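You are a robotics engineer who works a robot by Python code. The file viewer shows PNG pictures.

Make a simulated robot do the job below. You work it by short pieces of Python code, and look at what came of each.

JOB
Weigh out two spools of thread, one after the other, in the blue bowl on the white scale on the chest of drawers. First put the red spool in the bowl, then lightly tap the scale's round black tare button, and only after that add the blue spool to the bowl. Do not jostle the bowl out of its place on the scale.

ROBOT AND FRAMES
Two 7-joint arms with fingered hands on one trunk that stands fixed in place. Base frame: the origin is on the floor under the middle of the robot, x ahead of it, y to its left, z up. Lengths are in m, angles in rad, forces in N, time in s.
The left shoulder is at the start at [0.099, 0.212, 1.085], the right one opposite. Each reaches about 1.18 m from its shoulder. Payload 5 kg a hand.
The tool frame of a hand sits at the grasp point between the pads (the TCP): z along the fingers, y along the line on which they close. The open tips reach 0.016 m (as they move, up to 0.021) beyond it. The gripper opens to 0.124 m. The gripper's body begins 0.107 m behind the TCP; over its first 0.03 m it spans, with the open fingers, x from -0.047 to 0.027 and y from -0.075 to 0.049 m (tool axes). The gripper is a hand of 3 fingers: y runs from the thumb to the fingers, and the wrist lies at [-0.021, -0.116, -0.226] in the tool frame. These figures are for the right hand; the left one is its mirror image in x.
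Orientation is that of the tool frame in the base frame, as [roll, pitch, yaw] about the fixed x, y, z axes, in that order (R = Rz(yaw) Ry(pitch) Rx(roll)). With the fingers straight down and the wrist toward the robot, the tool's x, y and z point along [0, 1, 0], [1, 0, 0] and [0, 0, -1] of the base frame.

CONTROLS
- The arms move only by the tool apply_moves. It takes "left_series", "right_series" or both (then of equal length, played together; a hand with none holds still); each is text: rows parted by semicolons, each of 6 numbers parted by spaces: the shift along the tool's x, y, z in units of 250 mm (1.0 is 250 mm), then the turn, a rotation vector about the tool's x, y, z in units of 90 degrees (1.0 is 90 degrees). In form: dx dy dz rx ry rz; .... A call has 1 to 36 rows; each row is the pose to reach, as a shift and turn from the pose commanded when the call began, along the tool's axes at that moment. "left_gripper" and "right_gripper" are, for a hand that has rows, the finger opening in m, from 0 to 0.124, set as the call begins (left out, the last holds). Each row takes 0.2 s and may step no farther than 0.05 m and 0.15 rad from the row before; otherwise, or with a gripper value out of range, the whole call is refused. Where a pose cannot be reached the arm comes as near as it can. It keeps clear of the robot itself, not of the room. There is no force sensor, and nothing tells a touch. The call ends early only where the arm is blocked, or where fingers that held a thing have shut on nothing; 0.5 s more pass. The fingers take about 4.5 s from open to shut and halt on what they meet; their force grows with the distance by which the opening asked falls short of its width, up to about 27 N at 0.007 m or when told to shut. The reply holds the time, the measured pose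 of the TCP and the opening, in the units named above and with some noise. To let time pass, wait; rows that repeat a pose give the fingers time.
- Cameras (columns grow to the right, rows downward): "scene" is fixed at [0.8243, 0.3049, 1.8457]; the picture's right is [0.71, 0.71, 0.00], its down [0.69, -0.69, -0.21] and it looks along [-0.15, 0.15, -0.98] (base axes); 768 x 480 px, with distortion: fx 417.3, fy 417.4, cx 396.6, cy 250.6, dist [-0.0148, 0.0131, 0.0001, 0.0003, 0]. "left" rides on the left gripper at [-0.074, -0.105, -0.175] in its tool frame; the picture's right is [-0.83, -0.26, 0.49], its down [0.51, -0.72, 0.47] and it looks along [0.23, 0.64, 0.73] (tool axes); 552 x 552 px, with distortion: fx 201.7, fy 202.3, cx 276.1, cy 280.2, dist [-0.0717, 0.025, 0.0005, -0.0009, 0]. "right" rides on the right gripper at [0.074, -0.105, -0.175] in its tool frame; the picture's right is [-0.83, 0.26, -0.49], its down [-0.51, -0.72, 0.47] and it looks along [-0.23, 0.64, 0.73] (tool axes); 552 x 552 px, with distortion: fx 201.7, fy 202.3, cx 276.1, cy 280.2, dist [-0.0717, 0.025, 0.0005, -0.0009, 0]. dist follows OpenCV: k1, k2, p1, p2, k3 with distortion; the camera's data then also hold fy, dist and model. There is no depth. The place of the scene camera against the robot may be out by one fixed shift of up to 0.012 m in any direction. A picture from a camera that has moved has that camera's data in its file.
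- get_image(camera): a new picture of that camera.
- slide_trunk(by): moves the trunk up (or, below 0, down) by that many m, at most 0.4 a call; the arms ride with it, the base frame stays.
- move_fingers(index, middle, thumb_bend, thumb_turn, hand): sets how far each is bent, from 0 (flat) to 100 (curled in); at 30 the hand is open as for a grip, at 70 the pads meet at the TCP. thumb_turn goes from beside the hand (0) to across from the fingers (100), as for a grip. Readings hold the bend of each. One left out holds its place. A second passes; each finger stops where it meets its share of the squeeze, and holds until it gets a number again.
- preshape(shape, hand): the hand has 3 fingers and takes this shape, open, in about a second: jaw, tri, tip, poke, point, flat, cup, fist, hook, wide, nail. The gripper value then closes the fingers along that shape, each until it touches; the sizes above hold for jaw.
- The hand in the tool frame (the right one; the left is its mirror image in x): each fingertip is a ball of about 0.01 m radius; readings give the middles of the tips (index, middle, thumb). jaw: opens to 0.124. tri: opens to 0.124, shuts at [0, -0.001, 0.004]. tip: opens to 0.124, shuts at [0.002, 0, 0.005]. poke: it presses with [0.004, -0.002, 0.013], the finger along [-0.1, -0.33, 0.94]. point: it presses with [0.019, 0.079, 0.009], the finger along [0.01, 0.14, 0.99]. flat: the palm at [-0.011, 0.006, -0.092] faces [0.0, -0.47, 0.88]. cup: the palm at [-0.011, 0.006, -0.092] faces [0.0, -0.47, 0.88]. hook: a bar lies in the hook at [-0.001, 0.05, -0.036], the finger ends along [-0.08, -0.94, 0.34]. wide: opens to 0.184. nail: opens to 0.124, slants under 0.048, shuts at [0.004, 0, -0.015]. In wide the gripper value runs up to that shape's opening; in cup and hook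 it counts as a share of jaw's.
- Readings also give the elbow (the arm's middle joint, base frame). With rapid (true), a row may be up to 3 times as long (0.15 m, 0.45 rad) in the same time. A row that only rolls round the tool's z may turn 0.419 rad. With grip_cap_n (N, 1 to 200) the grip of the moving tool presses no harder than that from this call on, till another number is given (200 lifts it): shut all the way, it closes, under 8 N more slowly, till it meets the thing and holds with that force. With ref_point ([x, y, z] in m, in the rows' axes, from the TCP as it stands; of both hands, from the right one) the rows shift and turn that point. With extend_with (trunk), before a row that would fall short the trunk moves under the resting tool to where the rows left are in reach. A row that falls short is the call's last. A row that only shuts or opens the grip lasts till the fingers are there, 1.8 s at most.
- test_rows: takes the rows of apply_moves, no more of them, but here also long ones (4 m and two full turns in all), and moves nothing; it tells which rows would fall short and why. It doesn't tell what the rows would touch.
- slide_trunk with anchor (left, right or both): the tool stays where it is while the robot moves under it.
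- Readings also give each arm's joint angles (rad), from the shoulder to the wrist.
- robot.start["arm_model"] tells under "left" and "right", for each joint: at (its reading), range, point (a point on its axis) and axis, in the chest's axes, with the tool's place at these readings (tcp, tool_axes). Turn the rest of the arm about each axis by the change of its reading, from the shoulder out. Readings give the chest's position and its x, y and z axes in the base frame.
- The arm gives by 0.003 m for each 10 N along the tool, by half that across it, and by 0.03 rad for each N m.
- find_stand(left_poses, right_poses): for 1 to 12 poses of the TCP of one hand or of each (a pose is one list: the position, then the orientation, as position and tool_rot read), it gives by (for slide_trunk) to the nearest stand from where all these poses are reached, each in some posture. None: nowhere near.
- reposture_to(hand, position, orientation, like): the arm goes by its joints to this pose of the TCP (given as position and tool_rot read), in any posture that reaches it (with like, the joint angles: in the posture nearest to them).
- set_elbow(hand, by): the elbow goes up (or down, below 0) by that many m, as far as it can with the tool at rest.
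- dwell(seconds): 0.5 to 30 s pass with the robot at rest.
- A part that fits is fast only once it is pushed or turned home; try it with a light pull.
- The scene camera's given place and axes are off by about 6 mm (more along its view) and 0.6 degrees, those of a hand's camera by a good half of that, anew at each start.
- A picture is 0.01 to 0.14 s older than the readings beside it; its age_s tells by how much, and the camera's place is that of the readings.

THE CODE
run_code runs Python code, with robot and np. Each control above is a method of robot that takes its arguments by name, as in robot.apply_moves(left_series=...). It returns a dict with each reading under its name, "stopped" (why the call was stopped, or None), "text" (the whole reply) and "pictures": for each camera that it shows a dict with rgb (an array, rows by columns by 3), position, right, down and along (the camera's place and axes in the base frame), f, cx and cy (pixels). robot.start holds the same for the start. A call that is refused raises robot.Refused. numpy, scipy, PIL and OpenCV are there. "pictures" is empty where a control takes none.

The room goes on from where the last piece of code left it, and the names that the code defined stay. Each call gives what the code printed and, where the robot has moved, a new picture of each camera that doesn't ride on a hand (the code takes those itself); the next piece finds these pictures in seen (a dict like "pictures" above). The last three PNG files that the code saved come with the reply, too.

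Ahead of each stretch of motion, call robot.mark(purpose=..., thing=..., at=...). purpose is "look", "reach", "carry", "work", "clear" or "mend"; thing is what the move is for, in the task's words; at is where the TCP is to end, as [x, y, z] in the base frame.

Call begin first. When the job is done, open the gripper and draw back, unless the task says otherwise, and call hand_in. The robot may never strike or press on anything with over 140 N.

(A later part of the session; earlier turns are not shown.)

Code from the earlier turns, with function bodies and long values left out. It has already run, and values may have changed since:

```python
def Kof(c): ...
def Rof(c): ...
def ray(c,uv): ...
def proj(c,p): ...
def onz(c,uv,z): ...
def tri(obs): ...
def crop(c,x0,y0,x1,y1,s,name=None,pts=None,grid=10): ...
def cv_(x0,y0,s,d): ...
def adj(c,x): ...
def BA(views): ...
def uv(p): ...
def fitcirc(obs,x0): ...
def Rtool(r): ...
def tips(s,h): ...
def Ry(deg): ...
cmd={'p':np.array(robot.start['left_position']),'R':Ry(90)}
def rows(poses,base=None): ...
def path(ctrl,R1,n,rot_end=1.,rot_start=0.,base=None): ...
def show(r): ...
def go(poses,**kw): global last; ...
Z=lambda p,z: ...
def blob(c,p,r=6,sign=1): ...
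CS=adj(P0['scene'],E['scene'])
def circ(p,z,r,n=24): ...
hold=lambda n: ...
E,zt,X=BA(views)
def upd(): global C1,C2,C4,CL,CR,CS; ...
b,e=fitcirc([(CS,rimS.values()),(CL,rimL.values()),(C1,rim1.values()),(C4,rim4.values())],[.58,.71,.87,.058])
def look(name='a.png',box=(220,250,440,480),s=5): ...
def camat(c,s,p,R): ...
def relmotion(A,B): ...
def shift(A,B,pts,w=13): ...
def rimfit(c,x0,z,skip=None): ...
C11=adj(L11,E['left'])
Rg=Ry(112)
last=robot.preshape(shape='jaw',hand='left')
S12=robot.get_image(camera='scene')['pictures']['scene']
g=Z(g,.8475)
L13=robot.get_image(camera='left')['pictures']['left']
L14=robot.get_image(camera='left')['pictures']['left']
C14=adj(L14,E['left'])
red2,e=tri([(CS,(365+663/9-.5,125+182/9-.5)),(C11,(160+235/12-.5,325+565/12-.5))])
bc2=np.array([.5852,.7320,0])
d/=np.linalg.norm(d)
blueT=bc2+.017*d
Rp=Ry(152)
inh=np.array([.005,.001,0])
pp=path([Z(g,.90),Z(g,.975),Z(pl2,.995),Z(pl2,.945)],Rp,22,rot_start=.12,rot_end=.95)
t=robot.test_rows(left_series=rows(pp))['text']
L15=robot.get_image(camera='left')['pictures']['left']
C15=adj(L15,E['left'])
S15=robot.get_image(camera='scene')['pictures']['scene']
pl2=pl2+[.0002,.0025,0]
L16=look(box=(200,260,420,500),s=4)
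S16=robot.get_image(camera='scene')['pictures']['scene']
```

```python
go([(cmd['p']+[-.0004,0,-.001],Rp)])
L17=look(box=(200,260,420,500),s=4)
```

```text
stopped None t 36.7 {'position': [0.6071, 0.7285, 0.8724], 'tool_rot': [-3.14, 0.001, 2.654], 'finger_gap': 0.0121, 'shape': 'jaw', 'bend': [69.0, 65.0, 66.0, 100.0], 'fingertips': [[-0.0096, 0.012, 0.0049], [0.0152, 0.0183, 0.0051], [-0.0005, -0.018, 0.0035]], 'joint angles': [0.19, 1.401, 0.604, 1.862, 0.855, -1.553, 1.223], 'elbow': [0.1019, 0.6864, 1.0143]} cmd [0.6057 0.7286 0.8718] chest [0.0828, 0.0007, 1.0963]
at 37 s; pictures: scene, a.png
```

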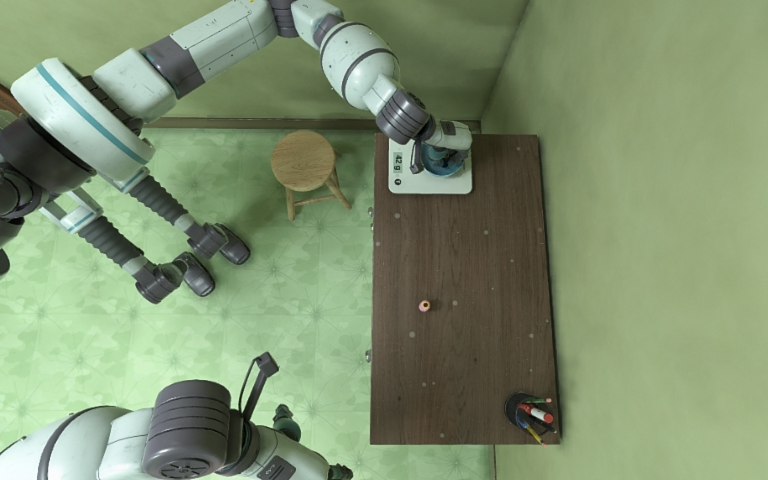

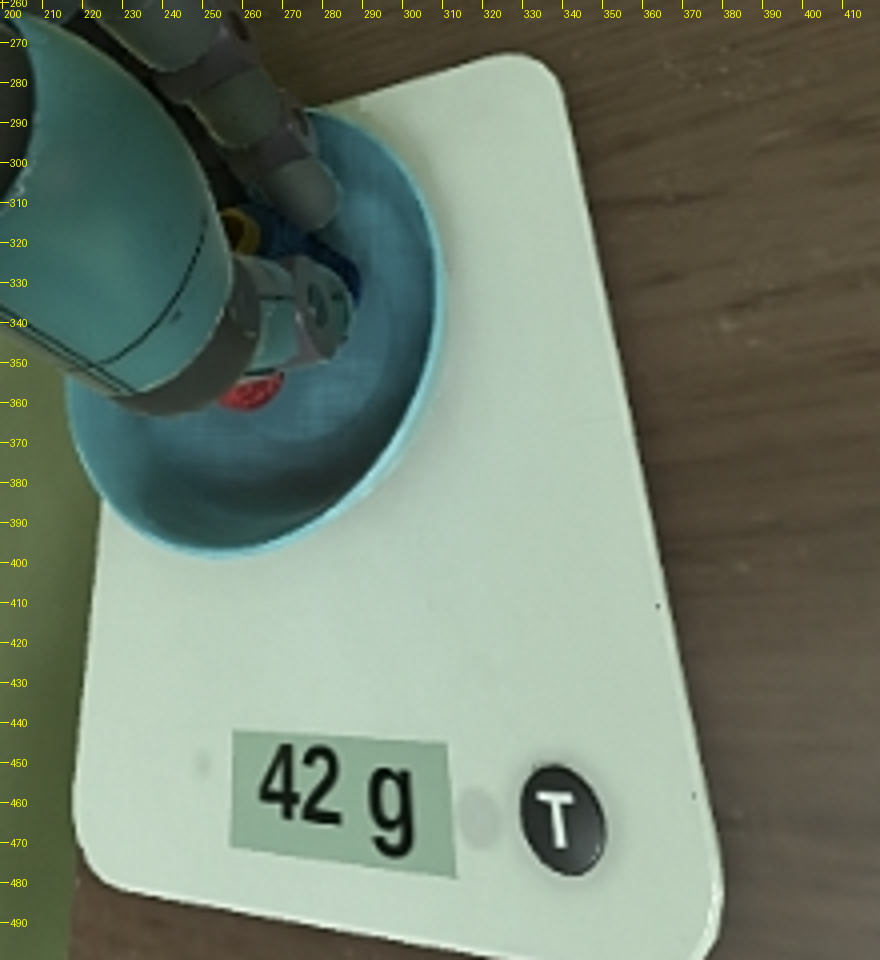

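```python
end=np.array([.56,.66,1.06])
robot.mark(purpose='clear',thing='blue spool',at=end.tolist())
go(hold(1),left_gripper=.034)
L18=look(box=(200,260,420,500),s=4)
print(rimfit(adj(L18,E['left']),bc2,b[2]),rimfit(adj(L16,E['left']),bc2,b[2]))
```

```text
stopped None t 38.1 {'position': [0.6071, 0.7285, 0.8722], 'tool_rot': [-3.14, 0.001, 2.654], 'finger_gap': 0.0324, 'shape': 'jaw', 'bend': [59.0, 59.0, 60.0, 100.0], 'fingertips': [[-0.0083, 0.0266, 0.0046], [0.0161, 0.0277, 0.005], [0.0002, -0.0275, 0.0044]], 'joint angles': [0.19, 1.401, 0.604, 1.862, 0.855, -1.553, 1.223], 'elbow': [0.1019, 0.6864, 1.0143]} cmd [0.6057 0.7286 0.8718] chest [0.0828, 0.0007, 1.0963]
(array([0.5844, 0.7342, 0.0597]), 46) (array([0.584 , 0.7329, 0.0596]), 44)
at 38 s; pictures: scene, a.png
```

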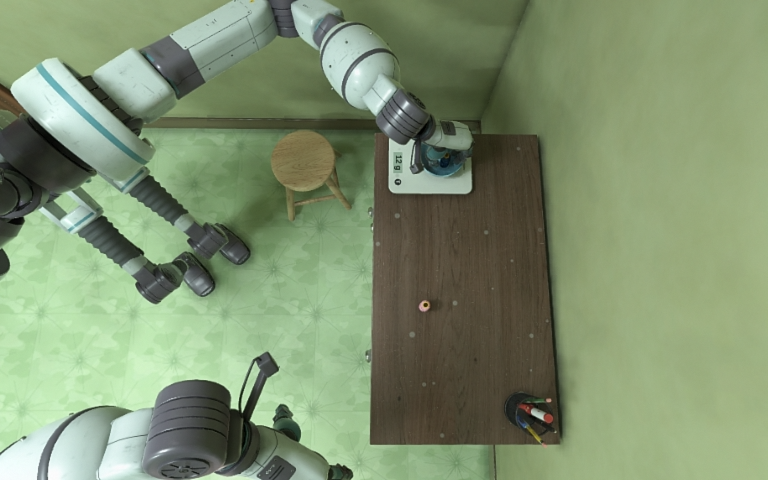

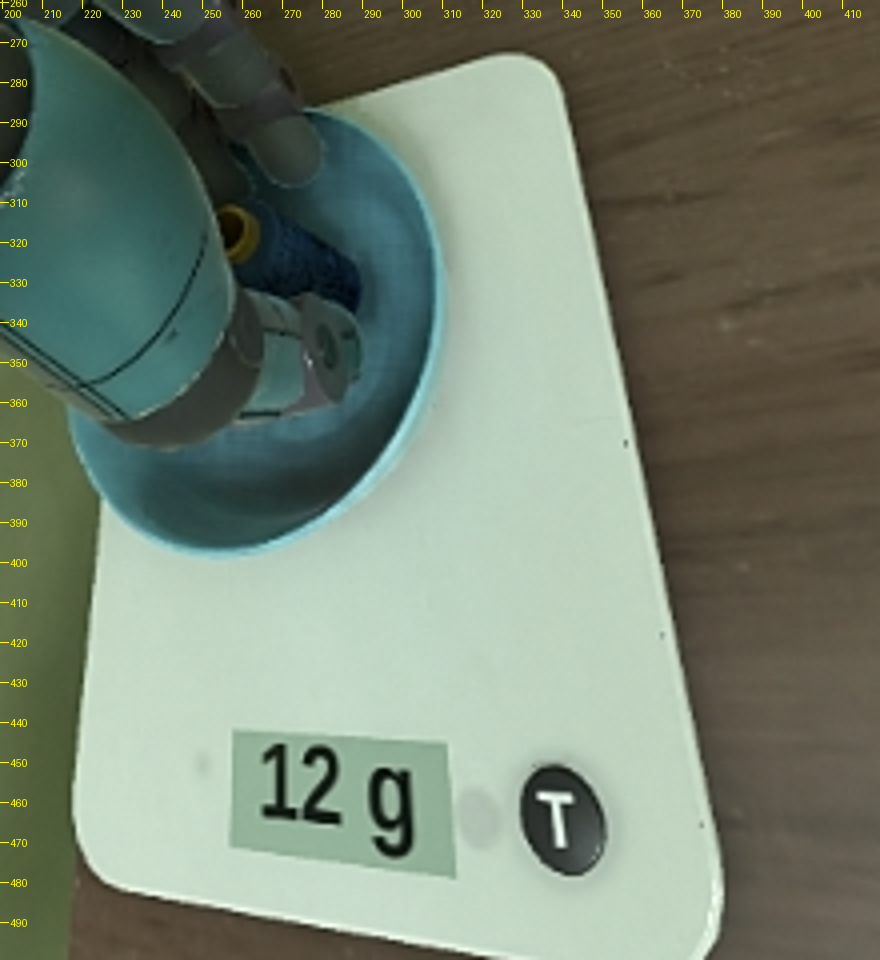

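```python
p0=cmd['p'].copy();end=np.array([.54,.675,1.09])
robot.mark(purpose='clear',thing='blue spool',at=end.tolist())
go(path([Z(p0,.94)],Rp,6))
pp=path([Z(p0,1.02),end],Ry(135),9)
t=robot.test_rows(left_series=rows(pp))['text'];assert t.startswith('every'),t
go(pp,left_gripper=.124)
S19=robot.get_image(camera='scene')['pictures']['scene'];crop(S19,380,120,480,205,10,'a.png',proj(CS,circ(b,b[2],b[3])))
L19=look('b.png',box=(240,300,390,450),s=7)
print(rimfit(adj(S19,E['scene']),bc2,b[2]),rimfit(CS,b,b[2]))
```

```text
stopped None t 39.8 {'position': [0.6063, 0.7283, 0.9407], 'tool_rot': [-3.14, 0.001, 2.654], 'finger_gap': 0.0326, 'shape': 'jaw', 'bend': [59.0, 59.0, 60.0, 100.0], 'fingertips': [[-0.0083, 0.0266, 0.0046], [0.0161, 0.0277, 0.005], [0.0002, -0.0275, 0.0044]], 'joint angles': [0.25, 1.449, 0.661, 1.847, 0.918, -1.644, 1.173], 'elbow': [0.1107, 0.6873, 1.0423]} cmd [0.6057 0.7286 0.94  ] chest [0.0828, 0.0009, 1.0963]
stopped None t 42.0 {'position': [0.5387, 0.6746, 1.0891], 'tool_rot': [3.137, 0.001, 2.357], 'finger_gap': 0.1174, 'shape': 'jaw', 'bend': [31.0, 30.0, 34.0, 97.0], 'fingertips': [[-0.0079, 0.07, 0.0041], [0.0167, 0.0717, 0.005], [-0.0003, -0.0721, 0.0014]], 'joint angles': [0.426, 1.408, 0.89, 1.963, 1.077, -1.881, 0.826], 'elbow': [0.1114, 0.6893, 1.0317]} cmd [0.54  0.675 1.09 ] chest [0.0829, 0.0008, 1.0963]
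(array([0.5855, 0.7329, 0.0594]), 72) (array([0.5841, 0.7256, 0.0593]), 72)
at 42 s; pictures: scene, a.png, b.png
```

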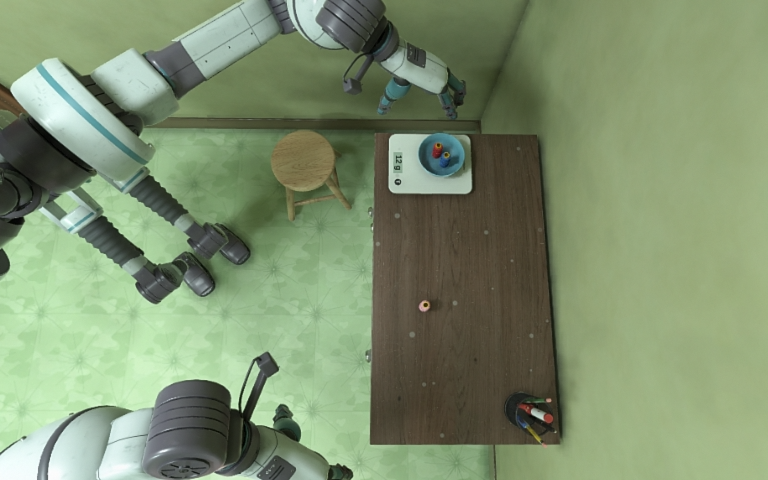

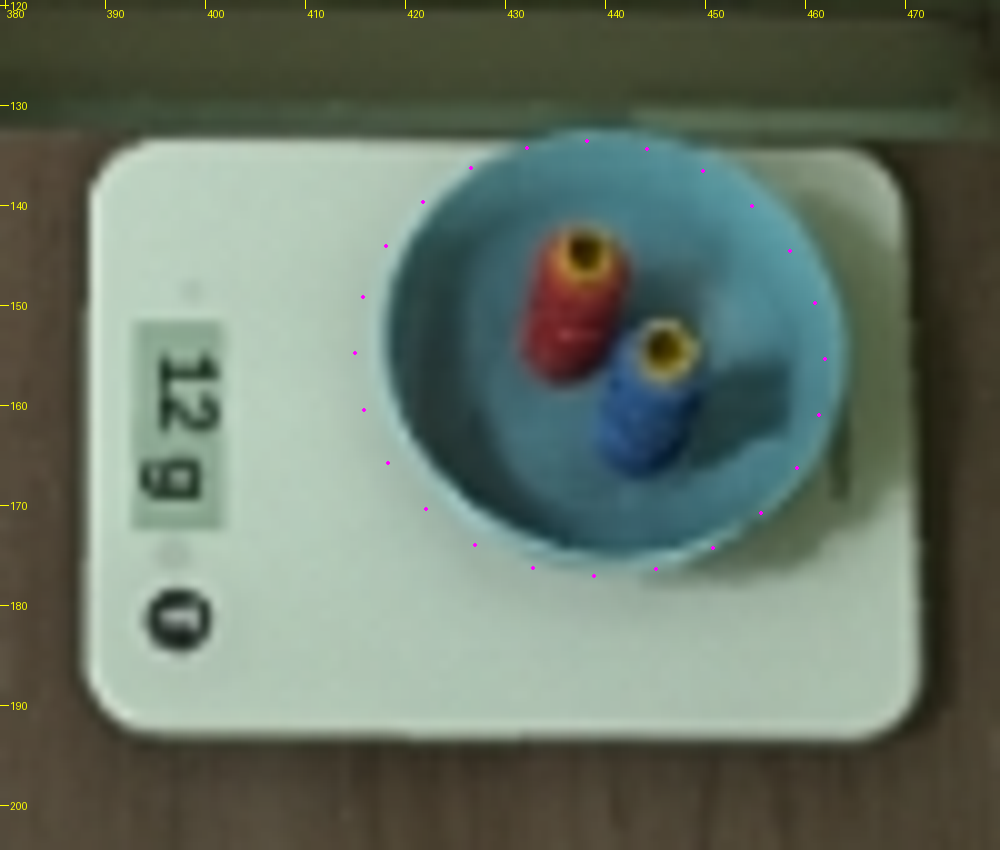

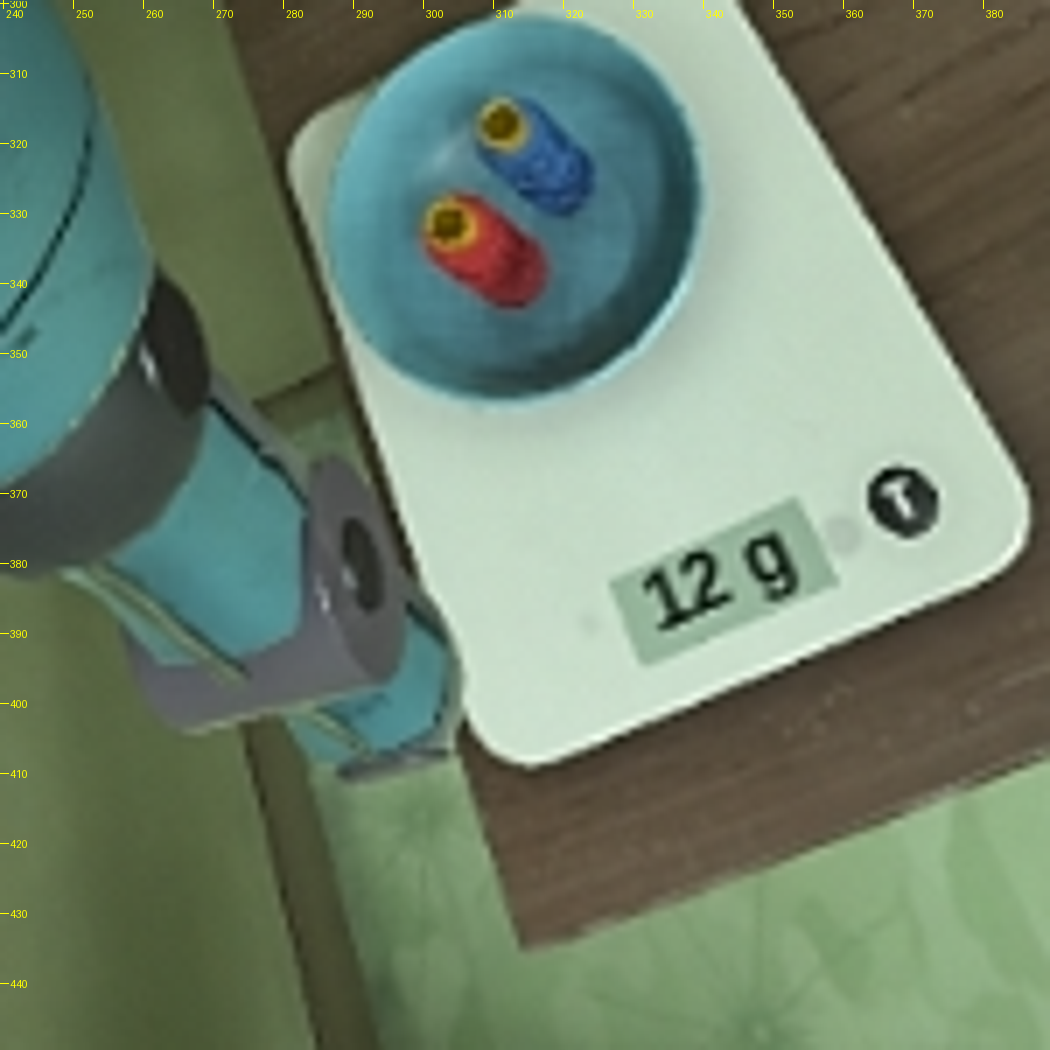

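Request:
hand_in()

```text
Handed in.
```

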